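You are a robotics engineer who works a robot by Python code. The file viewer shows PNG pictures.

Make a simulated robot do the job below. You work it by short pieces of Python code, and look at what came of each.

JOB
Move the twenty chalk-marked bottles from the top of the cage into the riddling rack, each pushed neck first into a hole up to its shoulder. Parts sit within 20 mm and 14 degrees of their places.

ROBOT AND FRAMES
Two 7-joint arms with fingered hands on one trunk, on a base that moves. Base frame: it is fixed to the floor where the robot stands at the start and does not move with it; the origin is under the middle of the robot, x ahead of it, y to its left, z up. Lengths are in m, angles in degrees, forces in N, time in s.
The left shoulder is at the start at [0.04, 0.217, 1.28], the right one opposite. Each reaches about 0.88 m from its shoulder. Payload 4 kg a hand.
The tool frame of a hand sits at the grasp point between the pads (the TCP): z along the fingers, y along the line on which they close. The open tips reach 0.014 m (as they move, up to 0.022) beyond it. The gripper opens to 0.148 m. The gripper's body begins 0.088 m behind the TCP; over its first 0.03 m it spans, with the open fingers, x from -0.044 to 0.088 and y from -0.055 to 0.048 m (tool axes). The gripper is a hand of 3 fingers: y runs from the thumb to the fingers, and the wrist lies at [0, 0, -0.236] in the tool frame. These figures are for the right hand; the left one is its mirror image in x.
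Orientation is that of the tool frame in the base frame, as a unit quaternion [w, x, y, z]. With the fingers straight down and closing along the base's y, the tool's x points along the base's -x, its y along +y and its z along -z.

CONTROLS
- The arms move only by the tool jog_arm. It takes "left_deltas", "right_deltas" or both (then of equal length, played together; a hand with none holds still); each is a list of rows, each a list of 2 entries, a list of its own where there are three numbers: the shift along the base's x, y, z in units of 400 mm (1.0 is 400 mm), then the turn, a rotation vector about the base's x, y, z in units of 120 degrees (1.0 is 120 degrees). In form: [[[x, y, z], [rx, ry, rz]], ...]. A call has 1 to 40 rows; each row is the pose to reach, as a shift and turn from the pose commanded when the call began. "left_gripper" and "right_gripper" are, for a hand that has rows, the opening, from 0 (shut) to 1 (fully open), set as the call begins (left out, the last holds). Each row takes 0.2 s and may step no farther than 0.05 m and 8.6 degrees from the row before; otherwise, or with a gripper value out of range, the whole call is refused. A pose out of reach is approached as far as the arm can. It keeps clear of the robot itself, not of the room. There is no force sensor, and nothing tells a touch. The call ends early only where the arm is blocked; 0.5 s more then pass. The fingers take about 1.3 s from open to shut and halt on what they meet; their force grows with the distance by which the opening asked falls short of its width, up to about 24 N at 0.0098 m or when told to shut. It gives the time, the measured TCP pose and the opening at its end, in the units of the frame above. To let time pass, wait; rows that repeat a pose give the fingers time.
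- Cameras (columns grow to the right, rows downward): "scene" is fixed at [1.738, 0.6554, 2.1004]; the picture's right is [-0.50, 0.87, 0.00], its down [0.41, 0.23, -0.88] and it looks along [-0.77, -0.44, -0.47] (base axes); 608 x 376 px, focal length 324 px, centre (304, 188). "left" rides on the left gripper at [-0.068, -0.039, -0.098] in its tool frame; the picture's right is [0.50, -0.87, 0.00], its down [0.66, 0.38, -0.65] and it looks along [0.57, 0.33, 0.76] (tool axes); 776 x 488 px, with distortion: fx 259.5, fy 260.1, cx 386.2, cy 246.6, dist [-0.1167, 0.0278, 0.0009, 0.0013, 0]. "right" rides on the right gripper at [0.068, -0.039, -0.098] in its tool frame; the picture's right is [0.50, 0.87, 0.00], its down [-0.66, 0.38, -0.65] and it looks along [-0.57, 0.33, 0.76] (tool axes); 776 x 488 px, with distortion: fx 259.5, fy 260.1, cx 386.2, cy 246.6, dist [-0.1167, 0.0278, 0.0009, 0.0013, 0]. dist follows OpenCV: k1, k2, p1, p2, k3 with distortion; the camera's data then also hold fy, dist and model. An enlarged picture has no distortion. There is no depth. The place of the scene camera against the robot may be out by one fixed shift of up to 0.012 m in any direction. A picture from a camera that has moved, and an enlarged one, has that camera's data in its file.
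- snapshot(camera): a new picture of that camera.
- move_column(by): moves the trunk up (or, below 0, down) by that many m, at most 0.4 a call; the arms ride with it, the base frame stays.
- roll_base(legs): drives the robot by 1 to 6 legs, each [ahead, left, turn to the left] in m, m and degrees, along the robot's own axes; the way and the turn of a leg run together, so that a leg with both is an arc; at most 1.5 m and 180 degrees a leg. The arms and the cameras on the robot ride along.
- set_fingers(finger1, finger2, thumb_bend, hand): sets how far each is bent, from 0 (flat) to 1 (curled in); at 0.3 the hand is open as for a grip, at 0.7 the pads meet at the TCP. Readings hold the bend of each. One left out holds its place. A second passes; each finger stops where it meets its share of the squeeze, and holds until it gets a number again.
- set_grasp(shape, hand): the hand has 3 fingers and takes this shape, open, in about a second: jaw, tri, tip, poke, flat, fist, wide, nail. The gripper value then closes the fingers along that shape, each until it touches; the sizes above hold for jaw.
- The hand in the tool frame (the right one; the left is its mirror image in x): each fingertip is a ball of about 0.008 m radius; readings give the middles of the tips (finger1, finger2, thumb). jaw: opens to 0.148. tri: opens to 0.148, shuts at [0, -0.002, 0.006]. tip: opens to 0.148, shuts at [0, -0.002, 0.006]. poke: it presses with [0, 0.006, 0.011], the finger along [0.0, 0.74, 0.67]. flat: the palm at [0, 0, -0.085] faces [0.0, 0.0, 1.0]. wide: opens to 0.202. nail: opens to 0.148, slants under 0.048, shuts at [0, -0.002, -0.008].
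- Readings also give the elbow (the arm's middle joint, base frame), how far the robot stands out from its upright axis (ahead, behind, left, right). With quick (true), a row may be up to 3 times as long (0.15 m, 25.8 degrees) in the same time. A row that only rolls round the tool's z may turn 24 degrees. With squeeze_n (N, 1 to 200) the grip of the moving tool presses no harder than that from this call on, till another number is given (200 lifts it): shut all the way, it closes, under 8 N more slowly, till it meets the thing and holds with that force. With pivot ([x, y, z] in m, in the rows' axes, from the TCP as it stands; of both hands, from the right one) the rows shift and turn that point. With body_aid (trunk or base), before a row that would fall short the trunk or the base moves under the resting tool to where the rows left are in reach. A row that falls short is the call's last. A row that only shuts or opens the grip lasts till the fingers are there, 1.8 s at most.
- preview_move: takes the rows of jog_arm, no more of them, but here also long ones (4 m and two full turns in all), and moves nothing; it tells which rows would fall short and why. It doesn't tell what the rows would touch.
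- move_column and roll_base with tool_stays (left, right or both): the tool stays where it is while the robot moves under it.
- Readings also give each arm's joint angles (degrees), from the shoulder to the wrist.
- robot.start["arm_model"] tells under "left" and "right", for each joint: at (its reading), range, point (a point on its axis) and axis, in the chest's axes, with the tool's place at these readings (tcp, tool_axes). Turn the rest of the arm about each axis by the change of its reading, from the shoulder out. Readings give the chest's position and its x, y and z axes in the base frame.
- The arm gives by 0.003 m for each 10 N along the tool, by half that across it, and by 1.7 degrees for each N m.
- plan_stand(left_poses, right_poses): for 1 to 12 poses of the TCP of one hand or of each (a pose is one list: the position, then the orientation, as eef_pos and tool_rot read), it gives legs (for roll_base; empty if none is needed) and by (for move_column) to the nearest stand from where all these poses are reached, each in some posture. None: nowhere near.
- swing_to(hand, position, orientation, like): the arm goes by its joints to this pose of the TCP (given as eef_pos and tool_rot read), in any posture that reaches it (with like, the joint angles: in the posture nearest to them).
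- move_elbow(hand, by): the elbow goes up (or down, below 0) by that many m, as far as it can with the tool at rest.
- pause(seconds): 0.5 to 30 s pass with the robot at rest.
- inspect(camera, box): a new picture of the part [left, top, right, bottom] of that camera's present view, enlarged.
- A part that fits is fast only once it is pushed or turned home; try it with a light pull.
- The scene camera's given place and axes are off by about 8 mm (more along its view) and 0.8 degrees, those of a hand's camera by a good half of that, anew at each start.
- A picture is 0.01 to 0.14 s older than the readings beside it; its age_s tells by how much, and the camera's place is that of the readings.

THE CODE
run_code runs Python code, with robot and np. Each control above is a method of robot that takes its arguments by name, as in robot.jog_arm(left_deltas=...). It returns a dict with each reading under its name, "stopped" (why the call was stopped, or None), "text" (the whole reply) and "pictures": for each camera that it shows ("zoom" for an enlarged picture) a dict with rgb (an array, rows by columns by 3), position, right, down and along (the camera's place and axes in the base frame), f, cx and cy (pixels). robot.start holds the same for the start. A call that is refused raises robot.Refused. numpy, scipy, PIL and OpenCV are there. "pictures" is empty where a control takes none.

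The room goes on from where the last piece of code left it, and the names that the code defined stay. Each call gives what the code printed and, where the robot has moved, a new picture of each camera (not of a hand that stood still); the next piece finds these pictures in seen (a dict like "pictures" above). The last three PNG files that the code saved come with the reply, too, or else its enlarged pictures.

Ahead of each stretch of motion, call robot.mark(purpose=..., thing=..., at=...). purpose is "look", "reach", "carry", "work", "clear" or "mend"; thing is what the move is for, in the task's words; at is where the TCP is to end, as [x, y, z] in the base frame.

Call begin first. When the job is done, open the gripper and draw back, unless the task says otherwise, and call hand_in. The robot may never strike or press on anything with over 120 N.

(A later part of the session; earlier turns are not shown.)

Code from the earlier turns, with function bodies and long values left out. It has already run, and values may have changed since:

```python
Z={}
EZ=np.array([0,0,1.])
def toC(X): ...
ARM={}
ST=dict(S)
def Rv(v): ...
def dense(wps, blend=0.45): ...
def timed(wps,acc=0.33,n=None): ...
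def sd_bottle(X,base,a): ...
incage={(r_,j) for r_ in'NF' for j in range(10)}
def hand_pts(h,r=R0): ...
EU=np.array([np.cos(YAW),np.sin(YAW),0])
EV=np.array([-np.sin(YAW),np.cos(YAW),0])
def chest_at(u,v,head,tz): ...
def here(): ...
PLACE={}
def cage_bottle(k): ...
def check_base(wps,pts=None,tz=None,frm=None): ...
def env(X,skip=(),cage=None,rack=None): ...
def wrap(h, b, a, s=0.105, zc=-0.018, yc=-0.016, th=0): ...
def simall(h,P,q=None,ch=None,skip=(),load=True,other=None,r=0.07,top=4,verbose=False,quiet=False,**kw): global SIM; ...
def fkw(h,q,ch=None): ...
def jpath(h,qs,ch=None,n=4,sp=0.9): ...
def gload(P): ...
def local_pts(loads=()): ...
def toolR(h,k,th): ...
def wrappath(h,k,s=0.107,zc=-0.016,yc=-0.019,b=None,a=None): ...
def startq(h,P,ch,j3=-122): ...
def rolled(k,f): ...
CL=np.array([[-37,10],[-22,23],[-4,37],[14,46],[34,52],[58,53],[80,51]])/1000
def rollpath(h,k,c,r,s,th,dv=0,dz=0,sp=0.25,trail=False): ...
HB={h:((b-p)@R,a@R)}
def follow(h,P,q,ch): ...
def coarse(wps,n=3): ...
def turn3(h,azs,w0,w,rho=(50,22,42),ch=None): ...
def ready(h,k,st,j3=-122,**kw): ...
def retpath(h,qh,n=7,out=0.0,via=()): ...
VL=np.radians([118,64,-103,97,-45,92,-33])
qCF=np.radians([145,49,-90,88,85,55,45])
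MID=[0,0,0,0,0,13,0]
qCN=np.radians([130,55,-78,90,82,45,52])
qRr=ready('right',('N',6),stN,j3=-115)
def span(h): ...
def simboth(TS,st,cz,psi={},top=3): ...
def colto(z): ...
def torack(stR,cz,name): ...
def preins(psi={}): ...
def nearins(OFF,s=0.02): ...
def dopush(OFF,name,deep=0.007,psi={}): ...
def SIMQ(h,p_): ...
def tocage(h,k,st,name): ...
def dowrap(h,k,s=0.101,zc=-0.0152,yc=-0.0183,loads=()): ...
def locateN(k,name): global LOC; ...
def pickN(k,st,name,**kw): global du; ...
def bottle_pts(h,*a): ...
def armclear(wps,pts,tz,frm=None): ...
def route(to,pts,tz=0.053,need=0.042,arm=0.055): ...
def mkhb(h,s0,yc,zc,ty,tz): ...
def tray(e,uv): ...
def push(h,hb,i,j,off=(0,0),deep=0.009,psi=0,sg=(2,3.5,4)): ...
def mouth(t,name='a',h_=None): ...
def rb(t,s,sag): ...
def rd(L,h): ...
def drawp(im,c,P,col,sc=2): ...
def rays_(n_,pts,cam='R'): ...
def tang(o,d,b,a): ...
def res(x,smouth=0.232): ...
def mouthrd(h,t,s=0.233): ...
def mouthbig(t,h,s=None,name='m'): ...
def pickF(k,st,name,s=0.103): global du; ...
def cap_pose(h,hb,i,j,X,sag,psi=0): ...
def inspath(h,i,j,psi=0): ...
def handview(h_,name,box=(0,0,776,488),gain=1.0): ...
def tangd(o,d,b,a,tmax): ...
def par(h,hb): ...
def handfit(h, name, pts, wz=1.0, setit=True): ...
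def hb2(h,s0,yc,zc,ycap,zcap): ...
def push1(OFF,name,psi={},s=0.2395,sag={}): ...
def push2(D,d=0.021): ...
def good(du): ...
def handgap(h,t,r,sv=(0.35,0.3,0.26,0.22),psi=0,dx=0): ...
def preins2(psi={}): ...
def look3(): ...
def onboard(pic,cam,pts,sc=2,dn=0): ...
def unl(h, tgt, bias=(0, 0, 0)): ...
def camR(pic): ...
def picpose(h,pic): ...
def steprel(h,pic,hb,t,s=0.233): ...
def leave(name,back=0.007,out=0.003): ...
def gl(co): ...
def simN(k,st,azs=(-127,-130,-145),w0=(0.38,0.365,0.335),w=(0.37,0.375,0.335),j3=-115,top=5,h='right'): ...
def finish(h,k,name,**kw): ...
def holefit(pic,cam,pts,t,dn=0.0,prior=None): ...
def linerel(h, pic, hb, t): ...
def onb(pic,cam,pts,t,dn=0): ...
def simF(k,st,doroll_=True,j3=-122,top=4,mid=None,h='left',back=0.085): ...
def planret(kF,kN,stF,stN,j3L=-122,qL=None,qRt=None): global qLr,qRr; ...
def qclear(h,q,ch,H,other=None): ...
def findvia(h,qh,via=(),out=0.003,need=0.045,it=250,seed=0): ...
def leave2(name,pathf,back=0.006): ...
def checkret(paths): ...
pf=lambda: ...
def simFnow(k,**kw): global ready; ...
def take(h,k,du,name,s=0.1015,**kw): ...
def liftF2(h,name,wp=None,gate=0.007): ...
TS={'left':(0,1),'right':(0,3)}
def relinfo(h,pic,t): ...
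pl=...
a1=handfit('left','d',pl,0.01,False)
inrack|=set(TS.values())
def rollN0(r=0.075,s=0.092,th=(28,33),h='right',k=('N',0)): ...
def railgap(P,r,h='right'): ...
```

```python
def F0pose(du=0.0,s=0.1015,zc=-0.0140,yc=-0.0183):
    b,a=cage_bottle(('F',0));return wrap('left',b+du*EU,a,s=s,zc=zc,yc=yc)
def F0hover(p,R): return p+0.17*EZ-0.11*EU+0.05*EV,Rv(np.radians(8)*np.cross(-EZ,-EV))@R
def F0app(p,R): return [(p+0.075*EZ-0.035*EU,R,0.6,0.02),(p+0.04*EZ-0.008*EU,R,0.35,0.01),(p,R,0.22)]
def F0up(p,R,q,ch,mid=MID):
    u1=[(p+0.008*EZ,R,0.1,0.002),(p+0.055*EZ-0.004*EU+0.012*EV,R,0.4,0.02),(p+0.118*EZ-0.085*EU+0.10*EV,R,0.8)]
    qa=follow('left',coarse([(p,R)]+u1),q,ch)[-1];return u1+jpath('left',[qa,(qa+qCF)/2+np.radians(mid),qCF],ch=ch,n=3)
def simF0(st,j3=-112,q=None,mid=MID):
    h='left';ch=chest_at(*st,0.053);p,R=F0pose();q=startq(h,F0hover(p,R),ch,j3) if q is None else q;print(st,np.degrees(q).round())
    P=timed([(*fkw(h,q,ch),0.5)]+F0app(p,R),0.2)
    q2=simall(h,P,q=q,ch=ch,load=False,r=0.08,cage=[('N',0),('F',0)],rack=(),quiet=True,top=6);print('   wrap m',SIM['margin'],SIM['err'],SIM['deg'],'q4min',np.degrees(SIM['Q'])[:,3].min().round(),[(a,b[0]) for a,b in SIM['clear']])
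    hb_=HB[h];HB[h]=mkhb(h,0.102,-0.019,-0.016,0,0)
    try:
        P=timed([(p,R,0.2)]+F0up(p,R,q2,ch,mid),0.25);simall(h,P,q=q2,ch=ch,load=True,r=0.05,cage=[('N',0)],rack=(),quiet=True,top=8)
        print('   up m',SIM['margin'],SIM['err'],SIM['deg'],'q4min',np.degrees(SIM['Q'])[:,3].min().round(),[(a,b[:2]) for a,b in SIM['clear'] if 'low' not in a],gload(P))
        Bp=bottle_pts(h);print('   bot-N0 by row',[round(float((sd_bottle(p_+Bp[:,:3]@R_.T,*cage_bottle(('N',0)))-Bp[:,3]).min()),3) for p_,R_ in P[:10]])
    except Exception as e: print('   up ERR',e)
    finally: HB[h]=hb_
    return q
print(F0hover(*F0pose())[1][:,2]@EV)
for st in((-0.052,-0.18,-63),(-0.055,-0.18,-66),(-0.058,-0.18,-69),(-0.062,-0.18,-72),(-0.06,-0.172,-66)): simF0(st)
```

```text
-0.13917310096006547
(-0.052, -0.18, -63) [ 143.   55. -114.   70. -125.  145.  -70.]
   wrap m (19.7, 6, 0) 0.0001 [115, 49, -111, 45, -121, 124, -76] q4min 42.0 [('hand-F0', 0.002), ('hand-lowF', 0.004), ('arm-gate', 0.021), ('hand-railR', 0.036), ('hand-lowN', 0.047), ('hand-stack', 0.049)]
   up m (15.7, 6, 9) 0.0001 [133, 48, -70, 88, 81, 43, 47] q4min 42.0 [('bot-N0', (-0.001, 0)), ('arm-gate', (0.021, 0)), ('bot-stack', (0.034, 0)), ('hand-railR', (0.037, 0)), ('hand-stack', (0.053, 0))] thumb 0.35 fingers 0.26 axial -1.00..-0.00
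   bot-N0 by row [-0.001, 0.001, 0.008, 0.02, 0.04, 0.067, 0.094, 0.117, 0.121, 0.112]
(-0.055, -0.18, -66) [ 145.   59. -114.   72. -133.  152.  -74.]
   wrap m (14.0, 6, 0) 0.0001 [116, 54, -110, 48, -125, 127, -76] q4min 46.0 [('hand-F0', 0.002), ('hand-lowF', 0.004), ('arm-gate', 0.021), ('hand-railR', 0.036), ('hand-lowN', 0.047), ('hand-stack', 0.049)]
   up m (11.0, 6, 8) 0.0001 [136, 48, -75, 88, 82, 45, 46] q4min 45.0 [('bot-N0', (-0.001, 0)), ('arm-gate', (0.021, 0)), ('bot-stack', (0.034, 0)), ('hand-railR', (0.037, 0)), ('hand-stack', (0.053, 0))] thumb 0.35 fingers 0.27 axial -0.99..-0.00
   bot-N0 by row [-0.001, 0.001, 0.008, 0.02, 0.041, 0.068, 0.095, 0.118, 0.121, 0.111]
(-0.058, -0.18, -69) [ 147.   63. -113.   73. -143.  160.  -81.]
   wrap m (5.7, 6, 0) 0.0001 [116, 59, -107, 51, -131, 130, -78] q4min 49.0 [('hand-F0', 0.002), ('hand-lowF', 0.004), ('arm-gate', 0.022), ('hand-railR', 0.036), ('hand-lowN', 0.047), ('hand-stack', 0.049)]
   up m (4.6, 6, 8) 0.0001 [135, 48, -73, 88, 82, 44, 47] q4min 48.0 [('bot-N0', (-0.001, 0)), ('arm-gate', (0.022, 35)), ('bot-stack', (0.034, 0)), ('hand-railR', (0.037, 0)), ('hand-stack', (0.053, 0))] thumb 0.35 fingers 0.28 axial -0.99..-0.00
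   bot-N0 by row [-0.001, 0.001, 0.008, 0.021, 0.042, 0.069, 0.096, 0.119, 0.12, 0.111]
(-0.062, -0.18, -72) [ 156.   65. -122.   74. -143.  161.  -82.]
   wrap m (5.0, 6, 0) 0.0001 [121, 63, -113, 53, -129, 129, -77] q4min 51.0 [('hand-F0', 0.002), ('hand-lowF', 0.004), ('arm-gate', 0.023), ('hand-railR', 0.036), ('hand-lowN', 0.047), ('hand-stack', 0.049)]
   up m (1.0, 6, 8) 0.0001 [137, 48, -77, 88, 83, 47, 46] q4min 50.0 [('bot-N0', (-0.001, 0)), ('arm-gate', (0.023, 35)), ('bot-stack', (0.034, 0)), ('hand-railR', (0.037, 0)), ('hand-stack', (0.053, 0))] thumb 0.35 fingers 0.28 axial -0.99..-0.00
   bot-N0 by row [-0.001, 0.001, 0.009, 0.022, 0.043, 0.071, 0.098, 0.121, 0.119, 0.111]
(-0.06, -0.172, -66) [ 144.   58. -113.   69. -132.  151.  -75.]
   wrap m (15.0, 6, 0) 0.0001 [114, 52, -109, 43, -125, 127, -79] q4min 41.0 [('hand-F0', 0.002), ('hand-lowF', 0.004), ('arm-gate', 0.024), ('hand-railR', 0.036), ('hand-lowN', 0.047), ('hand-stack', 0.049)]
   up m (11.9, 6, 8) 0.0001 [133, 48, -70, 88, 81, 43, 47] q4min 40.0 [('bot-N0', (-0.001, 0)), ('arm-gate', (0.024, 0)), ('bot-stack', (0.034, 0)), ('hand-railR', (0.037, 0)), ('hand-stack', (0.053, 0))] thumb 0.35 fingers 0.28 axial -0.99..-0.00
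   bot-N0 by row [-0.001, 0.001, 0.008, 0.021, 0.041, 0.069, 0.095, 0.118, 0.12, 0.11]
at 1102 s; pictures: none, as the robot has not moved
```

```python
import inspect as _i
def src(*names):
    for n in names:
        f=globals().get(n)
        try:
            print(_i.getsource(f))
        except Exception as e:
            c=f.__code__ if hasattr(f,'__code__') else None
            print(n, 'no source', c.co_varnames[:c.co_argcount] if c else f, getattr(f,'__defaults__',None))
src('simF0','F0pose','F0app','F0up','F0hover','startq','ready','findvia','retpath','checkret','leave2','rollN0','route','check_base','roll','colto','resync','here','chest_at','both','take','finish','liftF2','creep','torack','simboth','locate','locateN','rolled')
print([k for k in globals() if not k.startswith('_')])
```

```text
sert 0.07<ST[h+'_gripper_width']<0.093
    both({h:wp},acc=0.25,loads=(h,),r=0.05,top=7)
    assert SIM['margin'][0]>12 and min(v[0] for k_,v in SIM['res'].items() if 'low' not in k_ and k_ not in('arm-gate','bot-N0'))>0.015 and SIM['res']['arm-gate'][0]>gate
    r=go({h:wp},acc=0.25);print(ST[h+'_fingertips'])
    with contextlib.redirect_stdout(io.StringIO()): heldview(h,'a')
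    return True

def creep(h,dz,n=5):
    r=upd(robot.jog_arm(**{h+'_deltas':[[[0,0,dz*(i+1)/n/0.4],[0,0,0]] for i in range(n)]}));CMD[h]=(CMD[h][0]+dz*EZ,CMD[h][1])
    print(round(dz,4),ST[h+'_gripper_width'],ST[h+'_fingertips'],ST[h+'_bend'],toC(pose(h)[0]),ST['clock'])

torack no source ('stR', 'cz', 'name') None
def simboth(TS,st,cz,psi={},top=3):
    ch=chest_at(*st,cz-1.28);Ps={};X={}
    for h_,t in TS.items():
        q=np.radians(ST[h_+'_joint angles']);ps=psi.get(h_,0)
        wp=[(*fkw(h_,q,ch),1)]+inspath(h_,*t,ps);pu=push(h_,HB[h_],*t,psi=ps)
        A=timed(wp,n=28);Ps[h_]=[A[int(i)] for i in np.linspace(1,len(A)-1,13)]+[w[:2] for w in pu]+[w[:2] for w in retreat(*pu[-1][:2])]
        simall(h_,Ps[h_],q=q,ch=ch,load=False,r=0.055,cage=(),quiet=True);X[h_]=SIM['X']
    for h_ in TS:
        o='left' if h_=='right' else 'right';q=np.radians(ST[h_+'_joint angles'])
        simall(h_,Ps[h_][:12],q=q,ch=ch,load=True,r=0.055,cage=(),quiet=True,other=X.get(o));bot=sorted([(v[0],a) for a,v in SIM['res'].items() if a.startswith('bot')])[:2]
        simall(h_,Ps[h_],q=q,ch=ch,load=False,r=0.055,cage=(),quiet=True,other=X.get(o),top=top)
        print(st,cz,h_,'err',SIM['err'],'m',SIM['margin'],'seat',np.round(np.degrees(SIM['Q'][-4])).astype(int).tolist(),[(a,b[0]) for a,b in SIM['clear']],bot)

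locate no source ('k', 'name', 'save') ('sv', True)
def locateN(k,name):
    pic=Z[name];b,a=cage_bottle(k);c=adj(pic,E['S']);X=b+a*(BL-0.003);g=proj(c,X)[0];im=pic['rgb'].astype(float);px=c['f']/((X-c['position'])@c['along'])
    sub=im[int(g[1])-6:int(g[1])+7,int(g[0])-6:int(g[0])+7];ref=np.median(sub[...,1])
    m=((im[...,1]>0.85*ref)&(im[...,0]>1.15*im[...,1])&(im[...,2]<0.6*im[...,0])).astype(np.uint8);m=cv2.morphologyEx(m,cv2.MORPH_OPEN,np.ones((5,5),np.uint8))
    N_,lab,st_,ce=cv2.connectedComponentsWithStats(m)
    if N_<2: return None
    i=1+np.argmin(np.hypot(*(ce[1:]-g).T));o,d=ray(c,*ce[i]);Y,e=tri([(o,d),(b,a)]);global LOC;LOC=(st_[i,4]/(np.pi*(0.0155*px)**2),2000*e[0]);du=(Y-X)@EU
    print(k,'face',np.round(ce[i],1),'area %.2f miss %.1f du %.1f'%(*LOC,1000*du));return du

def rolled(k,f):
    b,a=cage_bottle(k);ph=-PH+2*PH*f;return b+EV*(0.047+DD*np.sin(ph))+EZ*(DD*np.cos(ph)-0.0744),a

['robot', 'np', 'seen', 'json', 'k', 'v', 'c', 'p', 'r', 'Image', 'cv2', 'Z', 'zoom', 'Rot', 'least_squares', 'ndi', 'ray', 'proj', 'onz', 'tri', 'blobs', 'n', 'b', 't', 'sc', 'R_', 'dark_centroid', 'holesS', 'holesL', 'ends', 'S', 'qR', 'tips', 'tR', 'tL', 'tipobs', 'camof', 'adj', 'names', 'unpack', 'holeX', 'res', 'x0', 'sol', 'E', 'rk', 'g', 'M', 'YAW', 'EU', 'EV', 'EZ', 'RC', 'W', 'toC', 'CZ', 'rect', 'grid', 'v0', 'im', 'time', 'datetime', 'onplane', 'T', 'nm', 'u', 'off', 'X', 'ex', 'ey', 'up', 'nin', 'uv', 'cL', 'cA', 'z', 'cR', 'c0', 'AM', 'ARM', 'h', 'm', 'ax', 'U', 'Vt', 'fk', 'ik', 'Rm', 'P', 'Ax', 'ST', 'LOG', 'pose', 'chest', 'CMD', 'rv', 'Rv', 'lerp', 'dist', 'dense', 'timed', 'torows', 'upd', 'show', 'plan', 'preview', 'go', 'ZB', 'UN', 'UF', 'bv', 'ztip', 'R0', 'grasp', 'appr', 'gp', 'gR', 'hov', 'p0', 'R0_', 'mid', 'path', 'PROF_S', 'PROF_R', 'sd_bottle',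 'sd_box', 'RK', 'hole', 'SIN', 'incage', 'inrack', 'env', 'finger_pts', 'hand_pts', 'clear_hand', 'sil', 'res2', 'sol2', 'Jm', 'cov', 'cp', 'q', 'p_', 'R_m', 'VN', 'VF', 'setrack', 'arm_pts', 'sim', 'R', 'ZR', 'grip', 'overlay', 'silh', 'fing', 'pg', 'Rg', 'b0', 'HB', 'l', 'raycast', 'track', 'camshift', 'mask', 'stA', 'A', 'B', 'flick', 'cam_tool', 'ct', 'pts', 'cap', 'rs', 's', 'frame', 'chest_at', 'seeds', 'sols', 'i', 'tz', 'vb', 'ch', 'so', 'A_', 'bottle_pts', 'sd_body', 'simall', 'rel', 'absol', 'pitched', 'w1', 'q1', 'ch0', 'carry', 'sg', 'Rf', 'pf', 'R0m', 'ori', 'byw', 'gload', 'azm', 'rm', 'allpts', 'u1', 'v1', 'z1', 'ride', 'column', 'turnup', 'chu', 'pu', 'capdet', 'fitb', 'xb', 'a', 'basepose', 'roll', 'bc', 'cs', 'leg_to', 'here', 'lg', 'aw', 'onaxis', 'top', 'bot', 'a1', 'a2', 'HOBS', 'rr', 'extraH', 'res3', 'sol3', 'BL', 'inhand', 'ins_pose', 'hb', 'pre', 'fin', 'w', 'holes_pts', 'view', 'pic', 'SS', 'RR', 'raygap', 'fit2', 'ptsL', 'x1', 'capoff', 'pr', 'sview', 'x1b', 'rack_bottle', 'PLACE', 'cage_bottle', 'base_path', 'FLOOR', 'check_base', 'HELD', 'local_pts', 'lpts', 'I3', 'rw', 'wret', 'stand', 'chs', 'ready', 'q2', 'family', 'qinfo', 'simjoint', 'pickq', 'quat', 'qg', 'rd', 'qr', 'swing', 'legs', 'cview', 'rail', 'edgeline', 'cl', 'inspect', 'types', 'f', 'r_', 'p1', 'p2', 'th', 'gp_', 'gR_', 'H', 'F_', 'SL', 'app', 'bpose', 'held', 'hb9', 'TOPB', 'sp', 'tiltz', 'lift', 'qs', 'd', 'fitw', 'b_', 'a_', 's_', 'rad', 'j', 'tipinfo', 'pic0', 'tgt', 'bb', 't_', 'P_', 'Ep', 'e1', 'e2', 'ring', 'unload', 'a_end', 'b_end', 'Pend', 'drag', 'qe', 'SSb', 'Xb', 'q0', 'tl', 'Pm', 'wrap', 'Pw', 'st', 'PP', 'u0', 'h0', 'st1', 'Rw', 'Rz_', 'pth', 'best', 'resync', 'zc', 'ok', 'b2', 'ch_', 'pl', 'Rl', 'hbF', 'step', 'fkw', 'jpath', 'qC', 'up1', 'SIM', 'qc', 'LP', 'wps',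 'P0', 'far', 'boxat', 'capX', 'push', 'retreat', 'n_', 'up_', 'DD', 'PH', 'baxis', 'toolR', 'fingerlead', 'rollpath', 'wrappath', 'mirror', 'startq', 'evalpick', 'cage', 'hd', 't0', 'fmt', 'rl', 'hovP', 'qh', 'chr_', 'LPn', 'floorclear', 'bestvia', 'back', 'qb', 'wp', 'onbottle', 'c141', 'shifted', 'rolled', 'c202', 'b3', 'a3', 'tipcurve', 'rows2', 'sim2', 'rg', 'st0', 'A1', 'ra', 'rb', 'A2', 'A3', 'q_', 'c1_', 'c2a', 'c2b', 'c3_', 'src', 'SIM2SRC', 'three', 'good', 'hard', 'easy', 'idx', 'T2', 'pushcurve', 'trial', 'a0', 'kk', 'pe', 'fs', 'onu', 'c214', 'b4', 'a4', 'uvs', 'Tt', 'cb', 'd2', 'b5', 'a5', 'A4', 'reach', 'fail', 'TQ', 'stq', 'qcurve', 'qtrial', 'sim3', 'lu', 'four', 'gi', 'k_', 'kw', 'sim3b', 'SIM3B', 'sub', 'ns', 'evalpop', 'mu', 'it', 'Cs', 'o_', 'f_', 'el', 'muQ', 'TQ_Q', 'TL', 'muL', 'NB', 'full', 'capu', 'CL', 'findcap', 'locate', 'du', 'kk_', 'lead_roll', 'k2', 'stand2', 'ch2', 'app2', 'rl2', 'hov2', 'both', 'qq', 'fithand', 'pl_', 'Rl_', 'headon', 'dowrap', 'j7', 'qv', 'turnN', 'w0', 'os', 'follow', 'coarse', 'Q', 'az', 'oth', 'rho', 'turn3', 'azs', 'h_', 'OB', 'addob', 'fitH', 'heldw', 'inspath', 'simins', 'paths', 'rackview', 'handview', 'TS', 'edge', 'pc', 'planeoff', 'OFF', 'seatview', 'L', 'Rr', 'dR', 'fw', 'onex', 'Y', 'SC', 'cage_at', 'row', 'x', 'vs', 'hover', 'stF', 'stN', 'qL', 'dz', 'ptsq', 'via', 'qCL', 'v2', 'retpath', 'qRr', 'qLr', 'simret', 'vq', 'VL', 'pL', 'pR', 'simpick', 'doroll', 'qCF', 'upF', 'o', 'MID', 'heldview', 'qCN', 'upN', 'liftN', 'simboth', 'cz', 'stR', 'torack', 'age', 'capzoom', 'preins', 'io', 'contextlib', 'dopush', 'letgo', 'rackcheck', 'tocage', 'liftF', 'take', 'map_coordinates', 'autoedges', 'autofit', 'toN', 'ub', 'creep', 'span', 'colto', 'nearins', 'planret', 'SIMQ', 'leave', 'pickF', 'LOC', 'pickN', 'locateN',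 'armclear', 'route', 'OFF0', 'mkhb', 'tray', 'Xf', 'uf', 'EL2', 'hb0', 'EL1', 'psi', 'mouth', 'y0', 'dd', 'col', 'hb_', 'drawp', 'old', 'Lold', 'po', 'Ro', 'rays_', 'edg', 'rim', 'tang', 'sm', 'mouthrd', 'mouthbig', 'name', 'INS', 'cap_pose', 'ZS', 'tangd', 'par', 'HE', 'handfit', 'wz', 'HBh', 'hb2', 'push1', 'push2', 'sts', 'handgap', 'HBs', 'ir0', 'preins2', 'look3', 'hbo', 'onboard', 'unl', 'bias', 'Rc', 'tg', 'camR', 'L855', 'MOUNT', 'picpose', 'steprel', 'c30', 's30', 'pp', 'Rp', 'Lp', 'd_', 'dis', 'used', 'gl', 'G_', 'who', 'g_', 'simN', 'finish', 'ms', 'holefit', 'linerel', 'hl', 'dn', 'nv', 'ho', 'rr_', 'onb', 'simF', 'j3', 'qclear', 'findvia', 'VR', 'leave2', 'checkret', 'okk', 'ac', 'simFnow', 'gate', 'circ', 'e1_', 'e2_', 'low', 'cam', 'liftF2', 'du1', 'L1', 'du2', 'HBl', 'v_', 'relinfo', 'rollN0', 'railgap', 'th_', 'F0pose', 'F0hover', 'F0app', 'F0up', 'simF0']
at 1102 s; pictures: none, as the robot has not moved
```

```python
stF=(-0.053,-0.18,-63);stN=(-0.043,-0.175,-16)
qLr=simF0(stF)
print('old qRr',np.degrees(qRr).round())
print(here(),TS,inrack,incage,PLACE)
app,rl=rollN0(0.074,0.091,(28,33))
print([np.round(toC(w[0]),3) for w in app+rl])
chN=chest_at(*stN,0.053)
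for dz_ in (0.075,0.09):
    q=ready('right',('N',0),stN,j3=-115,dz=dz_);print(dz_,np.degrees(q).round(),toC(fkw('right',q,chN)[0]))
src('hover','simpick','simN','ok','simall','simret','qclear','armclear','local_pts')
```

```text
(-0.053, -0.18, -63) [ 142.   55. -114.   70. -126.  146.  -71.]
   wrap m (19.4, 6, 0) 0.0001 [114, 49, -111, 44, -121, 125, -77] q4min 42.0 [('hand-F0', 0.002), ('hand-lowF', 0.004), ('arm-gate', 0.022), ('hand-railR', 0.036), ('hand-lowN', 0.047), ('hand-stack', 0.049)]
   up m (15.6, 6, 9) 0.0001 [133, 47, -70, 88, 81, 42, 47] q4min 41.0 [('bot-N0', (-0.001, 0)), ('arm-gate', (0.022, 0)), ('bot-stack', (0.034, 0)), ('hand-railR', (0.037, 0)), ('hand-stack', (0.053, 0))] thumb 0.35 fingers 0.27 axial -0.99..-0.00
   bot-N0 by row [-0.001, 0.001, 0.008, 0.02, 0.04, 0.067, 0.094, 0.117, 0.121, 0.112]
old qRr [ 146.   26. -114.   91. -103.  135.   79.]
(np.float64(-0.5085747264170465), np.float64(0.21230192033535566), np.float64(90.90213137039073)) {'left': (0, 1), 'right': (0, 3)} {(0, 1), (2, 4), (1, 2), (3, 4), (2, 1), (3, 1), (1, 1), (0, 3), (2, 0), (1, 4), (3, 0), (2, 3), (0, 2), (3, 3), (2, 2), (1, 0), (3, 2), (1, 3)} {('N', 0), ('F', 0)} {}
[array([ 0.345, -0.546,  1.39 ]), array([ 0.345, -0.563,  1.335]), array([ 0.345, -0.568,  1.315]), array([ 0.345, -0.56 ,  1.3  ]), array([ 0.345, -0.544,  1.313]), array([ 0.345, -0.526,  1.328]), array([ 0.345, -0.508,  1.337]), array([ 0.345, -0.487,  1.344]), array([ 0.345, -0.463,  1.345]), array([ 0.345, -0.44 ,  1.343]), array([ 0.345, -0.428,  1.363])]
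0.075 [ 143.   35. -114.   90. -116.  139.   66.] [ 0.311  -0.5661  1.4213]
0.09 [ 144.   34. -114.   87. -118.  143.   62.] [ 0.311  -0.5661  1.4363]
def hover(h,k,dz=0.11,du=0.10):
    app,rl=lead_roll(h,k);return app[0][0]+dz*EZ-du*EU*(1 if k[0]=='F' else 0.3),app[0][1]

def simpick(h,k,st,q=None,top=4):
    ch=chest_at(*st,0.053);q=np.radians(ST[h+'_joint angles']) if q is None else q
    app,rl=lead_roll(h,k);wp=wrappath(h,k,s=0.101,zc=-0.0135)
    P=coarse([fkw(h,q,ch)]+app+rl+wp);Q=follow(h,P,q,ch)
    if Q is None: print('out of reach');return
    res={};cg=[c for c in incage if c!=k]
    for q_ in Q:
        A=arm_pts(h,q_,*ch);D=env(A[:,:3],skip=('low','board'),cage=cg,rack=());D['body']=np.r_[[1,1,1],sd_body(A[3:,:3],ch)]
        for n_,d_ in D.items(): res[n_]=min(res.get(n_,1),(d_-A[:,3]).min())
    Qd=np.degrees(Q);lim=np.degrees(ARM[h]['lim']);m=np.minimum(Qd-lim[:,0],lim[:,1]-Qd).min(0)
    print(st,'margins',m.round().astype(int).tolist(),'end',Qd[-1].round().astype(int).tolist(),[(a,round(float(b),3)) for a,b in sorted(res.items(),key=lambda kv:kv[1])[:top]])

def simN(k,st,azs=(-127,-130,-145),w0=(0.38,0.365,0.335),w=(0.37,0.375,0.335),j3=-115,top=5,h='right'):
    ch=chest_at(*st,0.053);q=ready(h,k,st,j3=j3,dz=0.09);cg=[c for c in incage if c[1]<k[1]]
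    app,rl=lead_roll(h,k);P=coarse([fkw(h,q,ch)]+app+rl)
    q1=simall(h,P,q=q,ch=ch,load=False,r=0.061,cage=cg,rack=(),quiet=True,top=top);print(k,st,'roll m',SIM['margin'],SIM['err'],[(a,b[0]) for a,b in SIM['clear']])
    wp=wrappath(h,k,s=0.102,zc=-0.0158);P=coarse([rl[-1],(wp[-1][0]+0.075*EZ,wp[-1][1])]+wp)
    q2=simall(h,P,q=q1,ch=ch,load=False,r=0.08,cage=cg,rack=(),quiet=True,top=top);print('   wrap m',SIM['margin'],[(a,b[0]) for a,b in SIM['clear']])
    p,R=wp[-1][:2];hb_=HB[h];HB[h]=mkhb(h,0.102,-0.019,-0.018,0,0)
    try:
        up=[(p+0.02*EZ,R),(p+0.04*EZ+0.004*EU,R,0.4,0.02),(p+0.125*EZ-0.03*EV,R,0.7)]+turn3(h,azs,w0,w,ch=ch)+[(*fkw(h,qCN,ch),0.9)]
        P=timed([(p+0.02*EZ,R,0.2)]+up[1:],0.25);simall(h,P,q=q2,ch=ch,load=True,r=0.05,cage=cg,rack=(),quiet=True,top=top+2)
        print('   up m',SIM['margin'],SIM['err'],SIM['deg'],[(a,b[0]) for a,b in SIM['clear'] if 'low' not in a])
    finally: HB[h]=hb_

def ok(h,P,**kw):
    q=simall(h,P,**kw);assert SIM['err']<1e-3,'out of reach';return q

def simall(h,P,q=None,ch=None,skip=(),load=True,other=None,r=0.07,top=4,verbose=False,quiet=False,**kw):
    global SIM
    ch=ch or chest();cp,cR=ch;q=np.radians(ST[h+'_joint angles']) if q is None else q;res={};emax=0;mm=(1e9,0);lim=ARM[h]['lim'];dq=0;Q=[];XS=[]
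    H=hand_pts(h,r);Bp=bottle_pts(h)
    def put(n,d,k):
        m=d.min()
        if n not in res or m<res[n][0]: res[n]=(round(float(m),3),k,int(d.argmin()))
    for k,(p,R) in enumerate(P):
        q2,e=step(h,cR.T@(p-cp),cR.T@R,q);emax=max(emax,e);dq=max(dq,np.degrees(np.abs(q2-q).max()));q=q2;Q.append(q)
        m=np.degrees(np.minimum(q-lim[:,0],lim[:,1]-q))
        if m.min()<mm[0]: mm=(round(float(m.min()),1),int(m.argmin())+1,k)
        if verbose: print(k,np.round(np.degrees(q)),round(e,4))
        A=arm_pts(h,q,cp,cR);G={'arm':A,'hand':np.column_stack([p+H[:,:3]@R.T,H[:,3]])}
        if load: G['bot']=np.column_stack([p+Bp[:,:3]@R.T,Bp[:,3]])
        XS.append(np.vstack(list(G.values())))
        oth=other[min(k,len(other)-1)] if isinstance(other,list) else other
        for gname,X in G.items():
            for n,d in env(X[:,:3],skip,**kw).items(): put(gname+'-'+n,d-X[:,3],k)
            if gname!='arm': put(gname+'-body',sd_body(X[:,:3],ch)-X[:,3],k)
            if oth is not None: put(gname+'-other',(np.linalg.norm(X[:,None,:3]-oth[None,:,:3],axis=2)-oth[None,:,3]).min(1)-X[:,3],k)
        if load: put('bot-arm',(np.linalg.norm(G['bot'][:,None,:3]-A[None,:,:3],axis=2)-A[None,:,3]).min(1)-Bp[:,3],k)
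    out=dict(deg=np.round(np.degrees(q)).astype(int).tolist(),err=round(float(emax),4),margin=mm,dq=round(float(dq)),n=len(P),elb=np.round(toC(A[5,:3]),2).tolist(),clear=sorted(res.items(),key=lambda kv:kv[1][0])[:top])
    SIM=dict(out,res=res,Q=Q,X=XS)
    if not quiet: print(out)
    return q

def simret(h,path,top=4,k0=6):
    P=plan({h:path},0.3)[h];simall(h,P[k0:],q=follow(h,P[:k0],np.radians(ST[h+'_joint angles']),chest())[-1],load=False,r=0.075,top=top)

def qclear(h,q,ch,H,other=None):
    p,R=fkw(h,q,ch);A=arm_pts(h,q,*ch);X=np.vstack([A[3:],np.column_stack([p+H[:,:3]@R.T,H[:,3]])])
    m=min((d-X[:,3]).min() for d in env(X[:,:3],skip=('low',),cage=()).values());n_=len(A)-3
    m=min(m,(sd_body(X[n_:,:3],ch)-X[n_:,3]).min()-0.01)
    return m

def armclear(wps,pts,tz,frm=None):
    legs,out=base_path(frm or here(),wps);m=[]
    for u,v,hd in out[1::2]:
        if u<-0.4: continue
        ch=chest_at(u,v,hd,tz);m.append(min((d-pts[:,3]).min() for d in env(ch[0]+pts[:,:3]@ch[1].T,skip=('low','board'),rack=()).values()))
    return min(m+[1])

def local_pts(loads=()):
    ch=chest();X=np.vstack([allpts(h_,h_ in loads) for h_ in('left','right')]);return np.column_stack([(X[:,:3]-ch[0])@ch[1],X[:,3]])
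at 1102 s; pictures: none, as the robot has not moved
```

```python
def simN0(st,dz=0.09,j3=-115,azs=(-127,-130,-145),w0=(0.38,0.365,0.335),w=(0.37,0.375,0.335),top=5,h='right',q=None):
    k=('N',0);ch=chest_at(*st,0.053);app,rl=rollN0(0.074,0.091,(28,33))
    if q is None: q=startq(h,(app[0][0]+dz*EZ-0.03*EU+0.01*EV,app[0][1]),ch,j3)
    P=coarse([fkw(h,q,ch)]+app+rl)
    q1=simall(h,P,q=q,ch=ch,load=False,r=0.074,cage=[],rack=(),quiet=True,top=top);print(st,np.degrees(q).round(),'roll m',SIM['margin'],SIM['err'],[(a,b[0]) for a,b in SIM['clear']])
    old=PLACE.get(k);PLACE[k]=rolled(k,1)
    try:
        wp=wrappath(h,k,s=0.102,zc=-0.0158)
    finally:
        PLACE.pop(k)
    P=coarse([rl[-1],(wp[-1][0]+0.075*EZ,wp[-1][1])]+wp)
    q2=simall(h,P,q=q1,ch=ch,load=False,r=0.08,cage=[],rack=(),quiet=True,top=top);print('   wrap m',SIM['margin'],np.round(toC(wp[-1][0]),3),[(a,b[0]) for a,b in SIM['clear']])
    p,R=wp[-1][:2];hb_=HB[h];HB[h]=mkhb(h,0.102,-0.019,-0.018,0,0)
    try:
        up=[(p+0.02*EZ,R),(p+0.04*EZ+0.004*EU,R,0.4,0.02),(p+0.125*EZ-0.03*EV,R,0.7)]+turn3(h,azs,w0,w,ch=ch)+[(*fkw(h,qCN,ch),0.9)]
        P=timed([(p+0.02*EZ,R,0.2)]+up[1:],0.25);simall(h,P,q=q2,ch=ch,load=True,r=0.05,cage=[],rack=(),quiet=True,top=top+2)
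        print('   up m',SIM['margin'],SIM['err'],SIM['deg'],[(a,b[:2]) for a,b in SIM['clear'] if 'low' not in a])
    finally: HB[h]=hb_
    return q
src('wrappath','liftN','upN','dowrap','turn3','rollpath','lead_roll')
for st in [(-0.043,-0.175,-10),(-0.043,-0.175,-16),(-0.043,-0.175,-22)]:
    try: simN0(st)
    except Exception as e: print(st,'ERR',repr(e))
```

```text
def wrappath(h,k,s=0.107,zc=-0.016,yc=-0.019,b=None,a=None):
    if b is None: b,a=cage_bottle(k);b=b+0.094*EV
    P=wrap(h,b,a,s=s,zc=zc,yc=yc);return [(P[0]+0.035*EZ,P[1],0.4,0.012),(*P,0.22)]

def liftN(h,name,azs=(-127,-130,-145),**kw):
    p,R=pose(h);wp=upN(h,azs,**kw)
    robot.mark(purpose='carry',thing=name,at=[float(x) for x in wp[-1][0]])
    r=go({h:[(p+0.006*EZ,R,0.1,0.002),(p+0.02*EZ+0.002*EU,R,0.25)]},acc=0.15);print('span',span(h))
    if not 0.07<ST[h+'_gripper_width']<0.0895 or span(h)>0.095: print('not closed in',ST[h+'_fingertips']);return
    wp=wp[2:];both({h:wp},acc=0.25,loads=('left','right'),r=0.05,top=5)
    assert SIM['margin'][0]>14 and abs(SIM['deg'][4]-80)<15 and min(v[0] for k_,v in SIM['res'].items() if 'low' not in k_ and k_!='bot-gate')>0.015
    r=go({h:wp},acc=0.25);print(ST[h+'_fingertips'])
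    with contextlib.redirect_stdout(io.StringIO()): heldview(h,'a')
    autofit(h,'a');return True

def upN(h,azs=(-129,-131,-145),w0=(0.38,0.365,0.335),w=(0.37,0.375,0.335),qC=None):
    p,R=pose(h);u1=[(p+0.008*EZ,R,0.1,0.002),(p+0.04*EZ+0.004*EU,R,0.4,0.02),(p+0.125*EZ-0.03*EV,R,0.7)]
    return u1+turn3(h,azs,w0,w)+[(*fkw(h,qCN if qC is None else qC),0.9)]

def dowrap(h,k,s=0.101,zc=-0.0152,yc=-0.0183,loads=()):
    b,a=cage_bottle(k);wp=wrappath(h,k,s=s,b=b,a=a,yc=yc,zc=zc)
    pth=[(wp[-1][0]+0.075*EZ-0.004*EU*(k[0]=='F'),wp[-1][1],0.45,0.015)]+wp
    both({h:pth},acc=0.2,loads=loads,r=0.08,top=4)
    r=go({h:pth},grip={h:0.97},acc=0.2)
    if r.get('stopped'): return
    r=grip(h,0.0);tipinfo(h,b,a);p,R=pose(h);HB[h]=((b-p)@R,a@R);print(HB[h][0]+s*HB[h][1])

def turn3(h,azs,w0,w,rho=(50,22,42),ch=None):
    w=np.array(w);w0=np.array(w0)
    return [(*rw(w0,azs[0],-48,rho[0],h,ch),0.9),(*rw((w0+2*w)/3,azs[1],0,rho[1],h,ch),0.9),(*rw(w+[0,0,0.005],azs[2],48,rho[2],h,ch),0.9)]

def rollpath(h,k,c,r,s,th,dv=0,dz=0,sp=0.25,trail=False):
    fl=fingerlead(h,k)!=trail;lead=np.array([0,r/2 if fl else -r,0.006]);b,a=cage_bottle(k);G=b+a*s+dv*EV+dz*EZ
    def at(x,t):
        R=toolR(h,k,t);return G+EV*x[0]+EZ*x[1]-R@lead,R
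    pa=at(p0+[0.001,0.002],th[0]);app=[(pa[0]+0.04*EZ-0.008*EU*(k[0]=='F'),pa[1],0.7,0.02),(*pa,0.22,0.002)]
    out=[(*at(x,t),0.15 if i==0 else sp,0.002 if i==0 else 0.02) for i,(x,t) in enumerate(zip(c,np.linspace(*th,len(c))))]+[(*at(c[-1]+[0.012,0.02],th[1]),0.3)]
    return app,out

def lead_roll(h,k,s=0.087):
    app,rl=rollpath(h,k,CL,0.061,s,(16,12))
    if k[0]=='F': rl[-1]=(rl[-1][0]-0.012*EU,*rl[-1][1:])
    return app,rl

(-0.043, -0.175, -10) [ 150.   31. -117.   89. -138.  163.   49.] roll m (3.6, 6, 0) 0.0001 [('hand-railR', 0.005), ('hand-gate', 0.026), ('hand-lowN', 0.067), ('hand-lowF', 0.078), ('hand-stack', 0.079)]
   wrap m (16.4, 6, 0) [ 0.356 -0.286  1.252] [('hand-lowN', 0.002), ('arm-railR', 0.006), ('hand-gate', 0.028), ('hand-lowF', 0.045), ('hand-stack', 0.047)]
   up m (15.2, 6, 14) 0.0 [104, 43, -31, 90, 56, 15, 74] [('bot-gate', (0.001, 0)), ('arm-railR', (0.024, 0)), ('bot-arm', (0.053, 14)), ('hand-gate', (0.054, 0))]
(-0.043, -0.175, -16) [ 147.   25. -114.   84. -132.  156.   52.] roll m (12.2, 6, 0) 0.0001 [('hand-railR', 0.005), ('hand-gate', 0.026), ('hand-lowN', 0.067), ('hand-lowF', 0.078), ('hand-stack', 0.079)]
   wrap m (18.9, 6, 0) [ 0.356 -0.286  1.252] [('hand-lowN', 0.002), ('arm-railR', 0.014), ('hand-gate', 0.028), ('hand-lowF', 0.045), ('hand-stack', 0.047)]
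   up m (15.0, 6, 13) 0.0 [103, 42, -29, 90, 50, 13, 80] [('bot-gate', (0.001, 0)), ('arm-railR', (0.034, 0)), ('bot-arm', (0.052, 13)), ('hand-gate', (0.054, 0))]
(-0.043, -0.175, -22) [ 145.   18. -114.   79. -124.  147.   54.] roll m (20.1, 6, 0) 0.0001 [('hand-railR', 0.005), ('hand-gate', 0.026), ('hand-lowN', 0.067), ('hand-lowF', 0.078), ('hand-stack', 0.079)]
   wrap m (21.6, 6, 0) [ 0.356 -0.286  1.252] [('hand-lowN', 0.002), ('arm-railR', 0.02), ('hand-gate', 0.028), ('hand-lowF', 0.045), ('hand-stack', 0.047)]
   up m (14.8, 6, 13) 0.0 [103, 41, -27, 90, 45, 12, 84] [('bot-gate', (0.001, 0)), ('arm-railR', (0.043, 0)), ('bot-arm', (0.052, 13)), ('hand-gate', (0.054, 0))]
at 1102 s; pictures: none, as the robot has not moved
```

```python
def simN0(st,dz=0.09,j3=-115,azs=(-127,-130,-145),w0=(0.38,0.365,0.335),w=(0.37,0.375,0.335),top=5,h='right',q=None):
    k=('N',0);ch=chest_at(*st,0.053);app,rl=rollN0(0.074,0.091,(28,33))
    if q is None: q=startq(h,(app[0][0]+dz*EZ-0.03*EU+0.01*EV,app[0][1]),ch,j3)
    P=coarse([fkw(h,q,ch)]+app+rl)
    q1=simall(h,P,q=q,ch=ch,load=False,r=0.074,cage=[],rack=(),quiet=True,top=top);print(st,np.degrees(q).round(),'roll m',SIM['margin'],SIM['err'],[(a,b[0]) for a,b in SIM['clear']])
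    wp=wrappath(h,k,s=0.102,zc=-0.0158)
    P=coarse([rl[-1],(wp[-1][0]+0.075*EZ,wp[-1][1])]+wp)
    q2=simall(h,P,q=q1,ch=ch,load=False,r=0.08,cage=[],rack=(),quiet=True,top=top);print('   wrap m',SIM['margin'],np.round(toC(wp[-1][0]),3),[(a,b[0]) for a,b in SIM['clear']])
    p,R=wp[-1][:2];hb_=HB[h];HB[h]=mkhb(h,0.102,-0.019,-0.018,0,0)
    try:
        up=[(p+0.02*EZ,R),(p+0.04*EZ+0.004*EU,R,0.4,0.02),(p+0.125*EZ-0.03*EV,R,0.7)]+turn3(h,azs,w0,w,ch=ch)+[(*fkw(h,qCN,ch),0.9)]
        P=timed([(p+0.02*EZ,R,0.2)]+up[1:],0.25);simall(h,P,q=q2,ch=ch,load=True,r=0.05,cage=[],rack=(),quiet=True,top=top+2)
        print('   up m',SIM['margin'],SIM['err'],SIM['deg'],[(a,b[:2]) for a,b in SIM['clear'] if 'low' not in a])
    finally: HB[h]=hb_
    return q
for st in [(-0.043,-0.175,-10),(-0.043,-0.175,-16),(-0.043,-0.175,-22)]:
    for j3_ in (-115,-105):
        try: simN0(st,j3=j3_)
        except Exception as e: print(st,'ERR',repr(e))
print(np.degrees(qCN).round(),np.degrees(qCF).round(),np.degrees(ARM['right']['lim']).round())
```

```text
(-0.043, -0.175, -10) [ 150.   31. -117.   89. -138.  163.   49.] roll m (3.6, 6, 0) 0.0001 [('hand-railR', 0.005), ('hand-gate', 0.026), ('hand-lowN', 0.067), ('hand-lowF', 0.078), ('hand-stack', 0.079)]
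   wrap m (17.3, 6, 0) [ 0.356 -0.38   1.252] [('hand-lowN', 0.002), ('arm-railR', 0.016), ('hand-gate', 0.028), ('hand-lowF', 0.045), ('hand-stack', 0.047)]
   up m (16.9, 6, 14) 0.0 [113, 50, -49, 90, 74, 27, 58] [('bot-gate', (0.001, 0)), ('arm-railR', (0.032, 0)), ('hand-gate', (0.054, 0)), ('bot-arm', (0.057, 13))]
(-0.043, -0.175, -10) [ 150.   31. -117.   89. -138.  163.   49.] roll m (3.6, 6, 0) 0.0001 [('hand-railR', 0.005), ('hand-gate', 0.026), ('hand-lowN', 0.067), ('hand-lowF', 0.078), ('hand-stack', 0.079)]
   wrap m (17.3, 6, 0) [ 0.356 -0.38   1.252] [('hand-lowN', 0.002), ('arm-railR', 0.016), ('hand-gate', 0.028), ('hand-lowF', 0.045), ('hand-stack', 0.047)]
   up m (16.9, 6, 14) 0.0 [113, 50, -49, 90, 74, 27, 58] [('bot-gate', (0.001, 0)), ('arm-railR', (0.032, 0)), ('hand-gate', (0.054, 0)), ('bot-arm', (0.057, 13))]
(-0.043, -0.175, -16) [ 147.   25. -114.   84. -132.  156.   52.] roll m (12.2, 6, 0) 0.0001 [('hand-railR', 0.005), ('hand-gate', 0.026), ('hand-lowN', 0.067), ('hand-lowF', 0.078), ('hand-stack', 0.079)]
   wrap m (19.8, 6, 0) [ 0.356 -0.38   1.252] [('hand-lowN', 0.002), ('arm-railR', 0.024), ('hand-gate', 0.028), ('hand-lowF', 0.045), ('hand-stack', 0.047)]
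   up m (16.4, 6, 13) 0.0 [110, 48, -43, 90, 70, 23, 61] [('bot-gate', (0.001, 0)), ('arm-railR', (0.043, 0)), ('hand-gate', (0.054, 0)), ('bot-railR', (0.056, 7))]
(-0.043, -0.175, -16) [ 145.   26. -111.   84. -140.  163.   46.] roll m (3.6, 6, 0) 0.0001 [('hand-railR', 0.005), ('hand-gate', 0.026), ('hand-lowN', 0.067), ('hand-lowF', 0.078), ('hand-stack', 0.079)]
   wrap m (16.5, 6, 0) [ 0.356 -0.38   1.252] [('hand-lowN', 0.002), ('arm-railR', 0.014), ('hand-gate', 0.028), ('hand-lowF', 0.045), ('hand-stack', 0.047)]
   up m (15.7, 6, 13) 0.0 [108, 46, -39, 90, 67, 20, 64] [('bot-gate', (0.001, 0)), ('arm-railR', (0.034, 0)), ('hand-gate', (0.054, 0)), ('bot-arm', (0.055, 13))]
(-0.043, -0.175, -22) [ 145.   18. -114.   79. -124.  147.   54.] roll m (20.1, 6, 0) 0.0001 [('hand-railR', 0.005), ('hand-gate', 0.026), ('hand-lowN', 0.067), ('hand-lowF', 0.078), ('hand-stack', 0.079)]
   wrap m (22.6, 6, 0) [ 0.356 -0.38   1.252] [('hand-lowN', 0.002), ('arm-railR', 0.028), ('hand-gate', 0.028), ('hand-lowF', 0.045), ('hand-stack', 0.047)]
   up m (16.4, 6, 13) 0.0 [108, 46, -39, 90, 66, 20, 65] [('bot-gate', (0.001, 0)), ('arm-railR', (0.049, 0)), ('hand-gate', (0.054, 0)), ('bot-railR', (0.054, 7))]
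(-0.043, -0.175, -22) [ 141.   20. -105.   79. -143.  163.   43.] roll m (4.0, 6, 0) 0.0001 [('hand-railR', 0.005), ('hand-gate', 0.026), ('hand-lowN', 0.067), ('hand-lowF', 0.078), ('hand-stack', 0.079)]
   wrap m (16.2, 6, 0) [ 0.356 -0.38   1.252] [('hand-lowN', 0.002), ('arm-railR', 0.01), ('hand-gate', 0.028), ('hand-lowF', 0.045), ('hand-stack', 0.047)]
   up m (15.0, 6, 13) 0.0 [105, 43, -32, 90, 57, 15, 73] [('bot-gate', (0.001, 0)), ('arm-railR', (0.031, 0)), ('hand-gate', (0.054, 0)), ('bot-railR', (0.054, 7))]
[130.  55. -78.  90.  82.  45.  52.] [145.  49. -90.  88.  85.  55.  45.] [[ -66.  170.]
 [ -23.  147.]
 [-147.  147.]
 [   2.  144.]
 [-164.  164.]
 [-164.  164.]
 [-172.  172.]]
at 1102 s; pictures: none, as the robot has not moved
```

```python
stN=(-0.043,-0.175,-20)
qRr=simN0(stN,dz=0.075,j3=-117)
chN=chest_at(*stN,0.053);print(toC(fkw('right',qRr,chN)[0]))
print('VL',np.degrees(VL).round(),'qLr',np.degrees(qLr).round())
VR=findvia('right',qRr)
VL0=findvia('left',qLr,via=[VL])
pf=lambda:{'left':retpath('left',qLr,n=4,out=0.003,via=[VL0,VL]),'right':retpath('right',qRr,n=4,out=0.003,via=[VR])}
okk=checkret(pf());print(okk)
```

```text
(-0.043, -0.175, -20) [ 146.   21. -116.   84. -121.  144.   61.] roll m (22.3, 6, 11) 0.0001 [('hand-railR', 0.005), ('hand-gate', 0.026), ('hand-lowN', 0.067), ('hand-lowF', 0.078), ('hand-stack', 0.079)]
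   wrap m (24.7, 6, 0) [ 0.356 -0.38   1.252] [('hand-lowN', 0.002), ('hand-gate', 0.028), ('arm-railR', 0.037), ('hand-lowF', 0.045), ('hand-stack', 0.047)]
   up m (17.5, 6, 13) 0.0 [112, 49, -47, 90, 73, 26, 59] [('bot-gate', (0.001, 0)), ('hand-gate', (0.054, 0)), ('bot-railR', (0.054, 7)), ('arm-railR', (0.056, 0))]
[ 0.315  -0.5363  1.4648]
VL [ 118.   64. -103.   97.  -45.   92.  -33.] qLr [ 142.   55. -114.   70. -126.  146.  -71.]
right [ 40.  37. -90. 100.  25. 126. -21.] [  85.   52. -103.  109.  -21.  129.  -10.] [2.733 0.045 2.733] straight 2.54
left [ 40.  33. -90. 102.  33. 118. -17.] [ 48.  39. -92. 102.  26. 118. -21.] [1.732 0.045 1.732] straight 1.72
{'deg': [143, 55, -114, 70, -125, 145, -70], 'err': 0.0, 'margin': (18.9, 6, 27), 'dq': 9, 'n': 28, 'elb': [-1.01, 0.39, 1.02], 'clear': [('arm-r10', (0.076, 10, 9)), ('hand-r01', (0.077, 0, 5)), ('hand-r10', (0.077, 10, 33)), ('arm-r01', (0.086, 5, 9))]}
{'deg': [147, 21, -117, 84, -119, 142, 62], 'err': 0.0001, 'margin': (18.0, 6, 20), 'dq': 6, 'n': 31, 'elb': [-0.19, 0.46, 1.13], 'clear': [('hand-r14', (0.036, 12, 33)), ('arm-r14', (0.039, 12, 9)), ('arm-r03', (0.05, 9, 9)), ('hand-r03', (0.05, 9, 33))]}
{'deg': [143, 55, -114, 70, -125, 145, -70], 'err': 0.0001, 'margin': (19.1, 6, 42), 'dq': 12, 'n': 43, 'elb': [-1.01, 0.39, 1.02], 'clear': [('hand-r02', (0.012, 3, 20)), ('hand-board', (0.049, 0, 0)), ('hand-r11', (0.073, 0, 10))]}
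{'deg': [147, 21, -117, 84, -119, 142, 62], 'err': 0.0001, 'margin': (18.0, 6, 32), 'dq': 15, 'n': 43, 'elb': [-0.19, 0.46, 1.13], 'clear': [('hand-r02', (0.019, 3, 20)), ('hand-r14', (0.036, 24, 33)), ('arm-r14', (0.039, 24, 9))]}
True
at 1102 s; pictures: none, as the robot has not moved
```

```python
leave2('bottles 17 and 18',pf,back=0.006)
print(ST['left_gripper_width'],ST['right_gripper_width'],np.round(ST['left_joint angles']),np.round(ST['right_joint angles']),here())
```

```text
left C [-0.6372  0.8554  0.7138] err(tool) mm [-0.5  1.8 -1. ] deg [ 0.13 -0.17 -0.21] w 0.1399 q [58.7, 17.2, -95.8, 62.4, 53.5, 116.1, 8.1] elb [-0.8112  0.5501  0.6485] t 1103.8
right C [-0.3582  0.8534  0.7198] err(tool) mm [ 0.1 -4.  -0.1] deg [ 0.43  0.36 -0.14] w 0.1415 q [59.8, 18.8, -98.4, 57.0, 47.1, 125.8, 5.9] elb [-0.2087  0.5627  0.6578] t 1103.8
left C [-0.9739  0.6638  0.9236] err(tool) mm [-2.9  1.8  0.8] deg [-0.26 -0.04 -0.1 ] w 0.1306 q [143.0, 54.6, -114.8, 68.9, -125.6, 145.9, -71.6] elb [-1.0073  0.395   1.0165] t 1115.3
right C [-0.2975  0.681   0.9639] err(tool) mm [-1.4  2.3  0.3] deg [0.06 0.19 0.08] w 0.13 q [145.7, 21.8, -114.6, 84.1, -122.0, 144.9, 60.2] elb [-0.1862  0.465   1.115 ] t 1115.3
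0.1306 0.13 [ 143.   55. -115.   69. -126.  146.  -72.] [ 146.   22. -115.   84. -122.  145.   60.] (np.float64(-0.5093001791019658), np.float64(0.2126536813690496), np.float64(90.90197836763384))
at 1115 s; pictures: scene, right, left, oa.png
```

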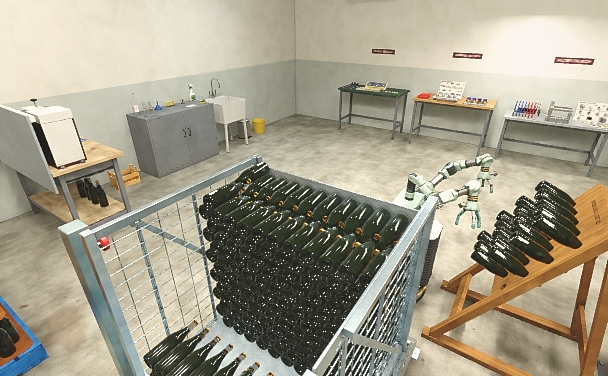

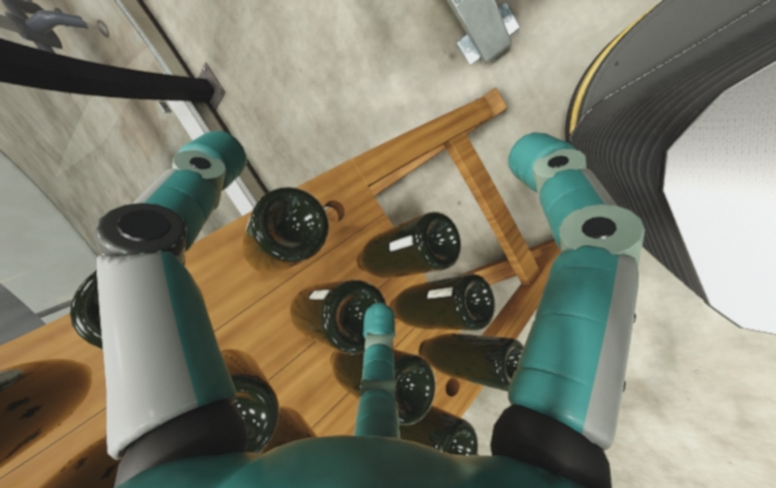

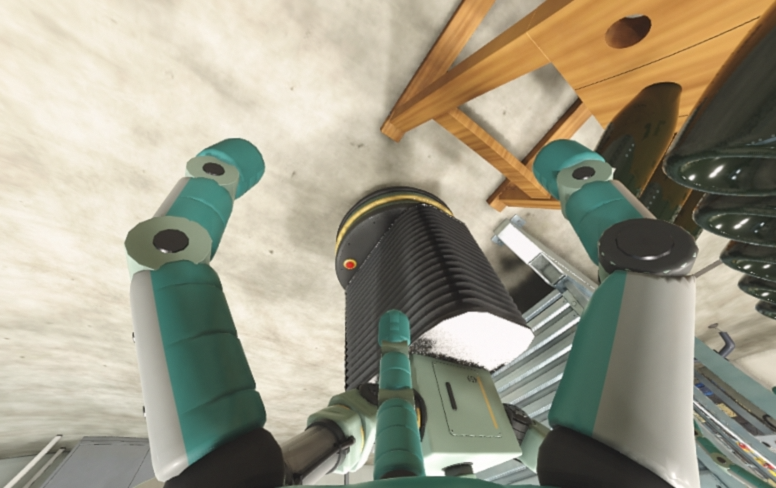

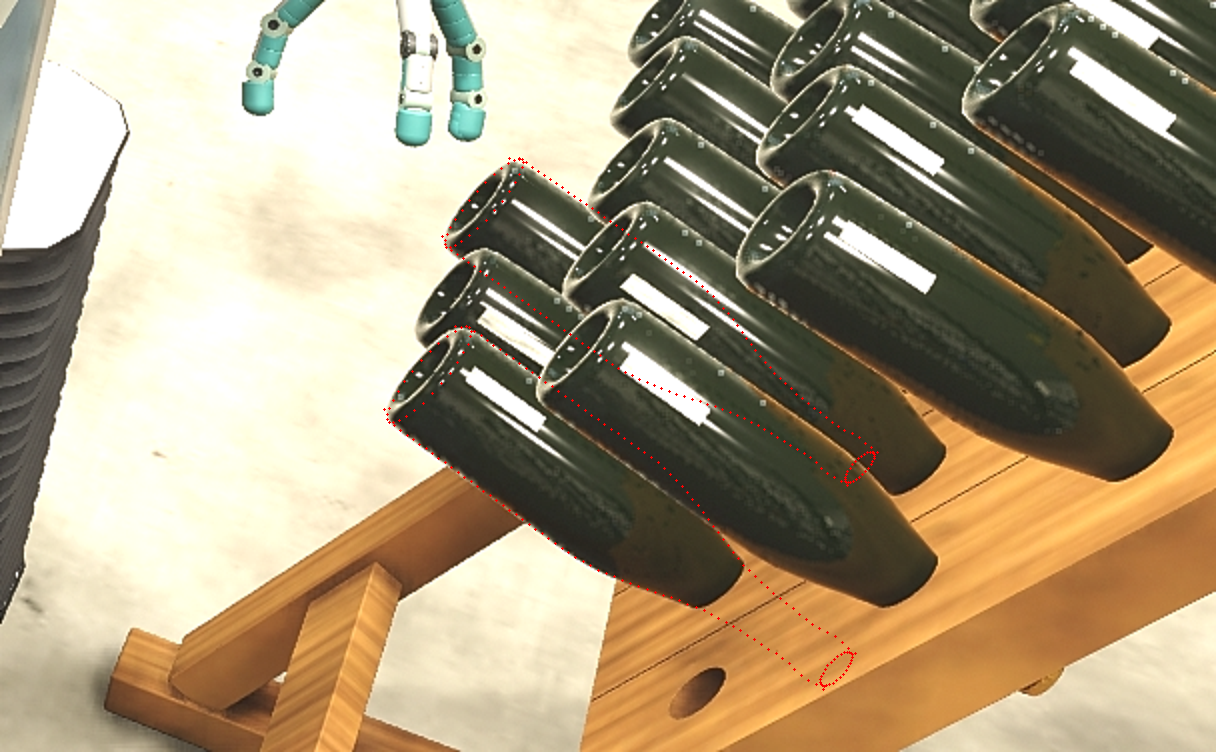

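```python
pts=local_pts()
pre_=(-0.095,-0.155,-58)
wps=route(pre_,pts);print(wps)
legs=check_base(wps+[stF],pts,tz=0.053);print(np.round(legs,3))
print(armclear(wps+[stF],pts,0.053))
# column rise clearance here
for tz_ in np.linspace(-0.44,0.053,6):
    ch=chest_at(*here(),tz_);print(round(tz_,2),min((round(float((d-pts[:,3]).min()),3),n) for n,d in env(ch[0]+pts[:,:3]@ch[1].T).items()))
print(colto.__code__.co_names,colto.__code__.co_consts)
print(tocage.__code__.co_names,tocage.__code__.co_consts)
```

```text
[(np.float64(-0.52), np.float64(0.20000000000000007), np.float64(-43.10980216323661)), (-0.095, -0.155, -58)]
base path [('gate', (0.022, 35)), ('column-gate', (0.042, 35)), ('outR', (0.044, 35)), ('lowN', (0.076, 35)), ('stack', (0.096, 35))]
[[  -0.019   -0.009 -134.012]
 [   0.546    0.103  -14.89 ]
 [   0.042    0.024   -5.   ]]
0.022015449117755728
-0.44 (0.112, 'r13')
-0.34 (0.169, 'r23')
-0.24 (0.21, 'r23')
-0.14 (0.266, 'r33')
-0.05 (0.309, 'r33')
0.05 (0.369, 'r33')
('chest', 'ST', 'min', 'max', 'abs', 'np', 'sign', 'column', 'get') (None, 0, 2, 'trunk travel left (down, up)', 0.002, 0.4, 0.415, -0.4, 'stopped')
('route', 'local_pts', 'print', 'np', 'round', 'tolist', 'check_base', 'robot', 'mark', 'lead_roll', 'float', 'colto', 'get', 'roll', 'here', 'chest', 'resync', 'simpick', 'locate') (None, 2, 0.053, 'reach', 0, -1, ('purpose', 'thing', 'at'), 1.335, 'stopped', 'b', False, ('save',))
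at 1115 s; pictures: none, as the robot has not moved
```

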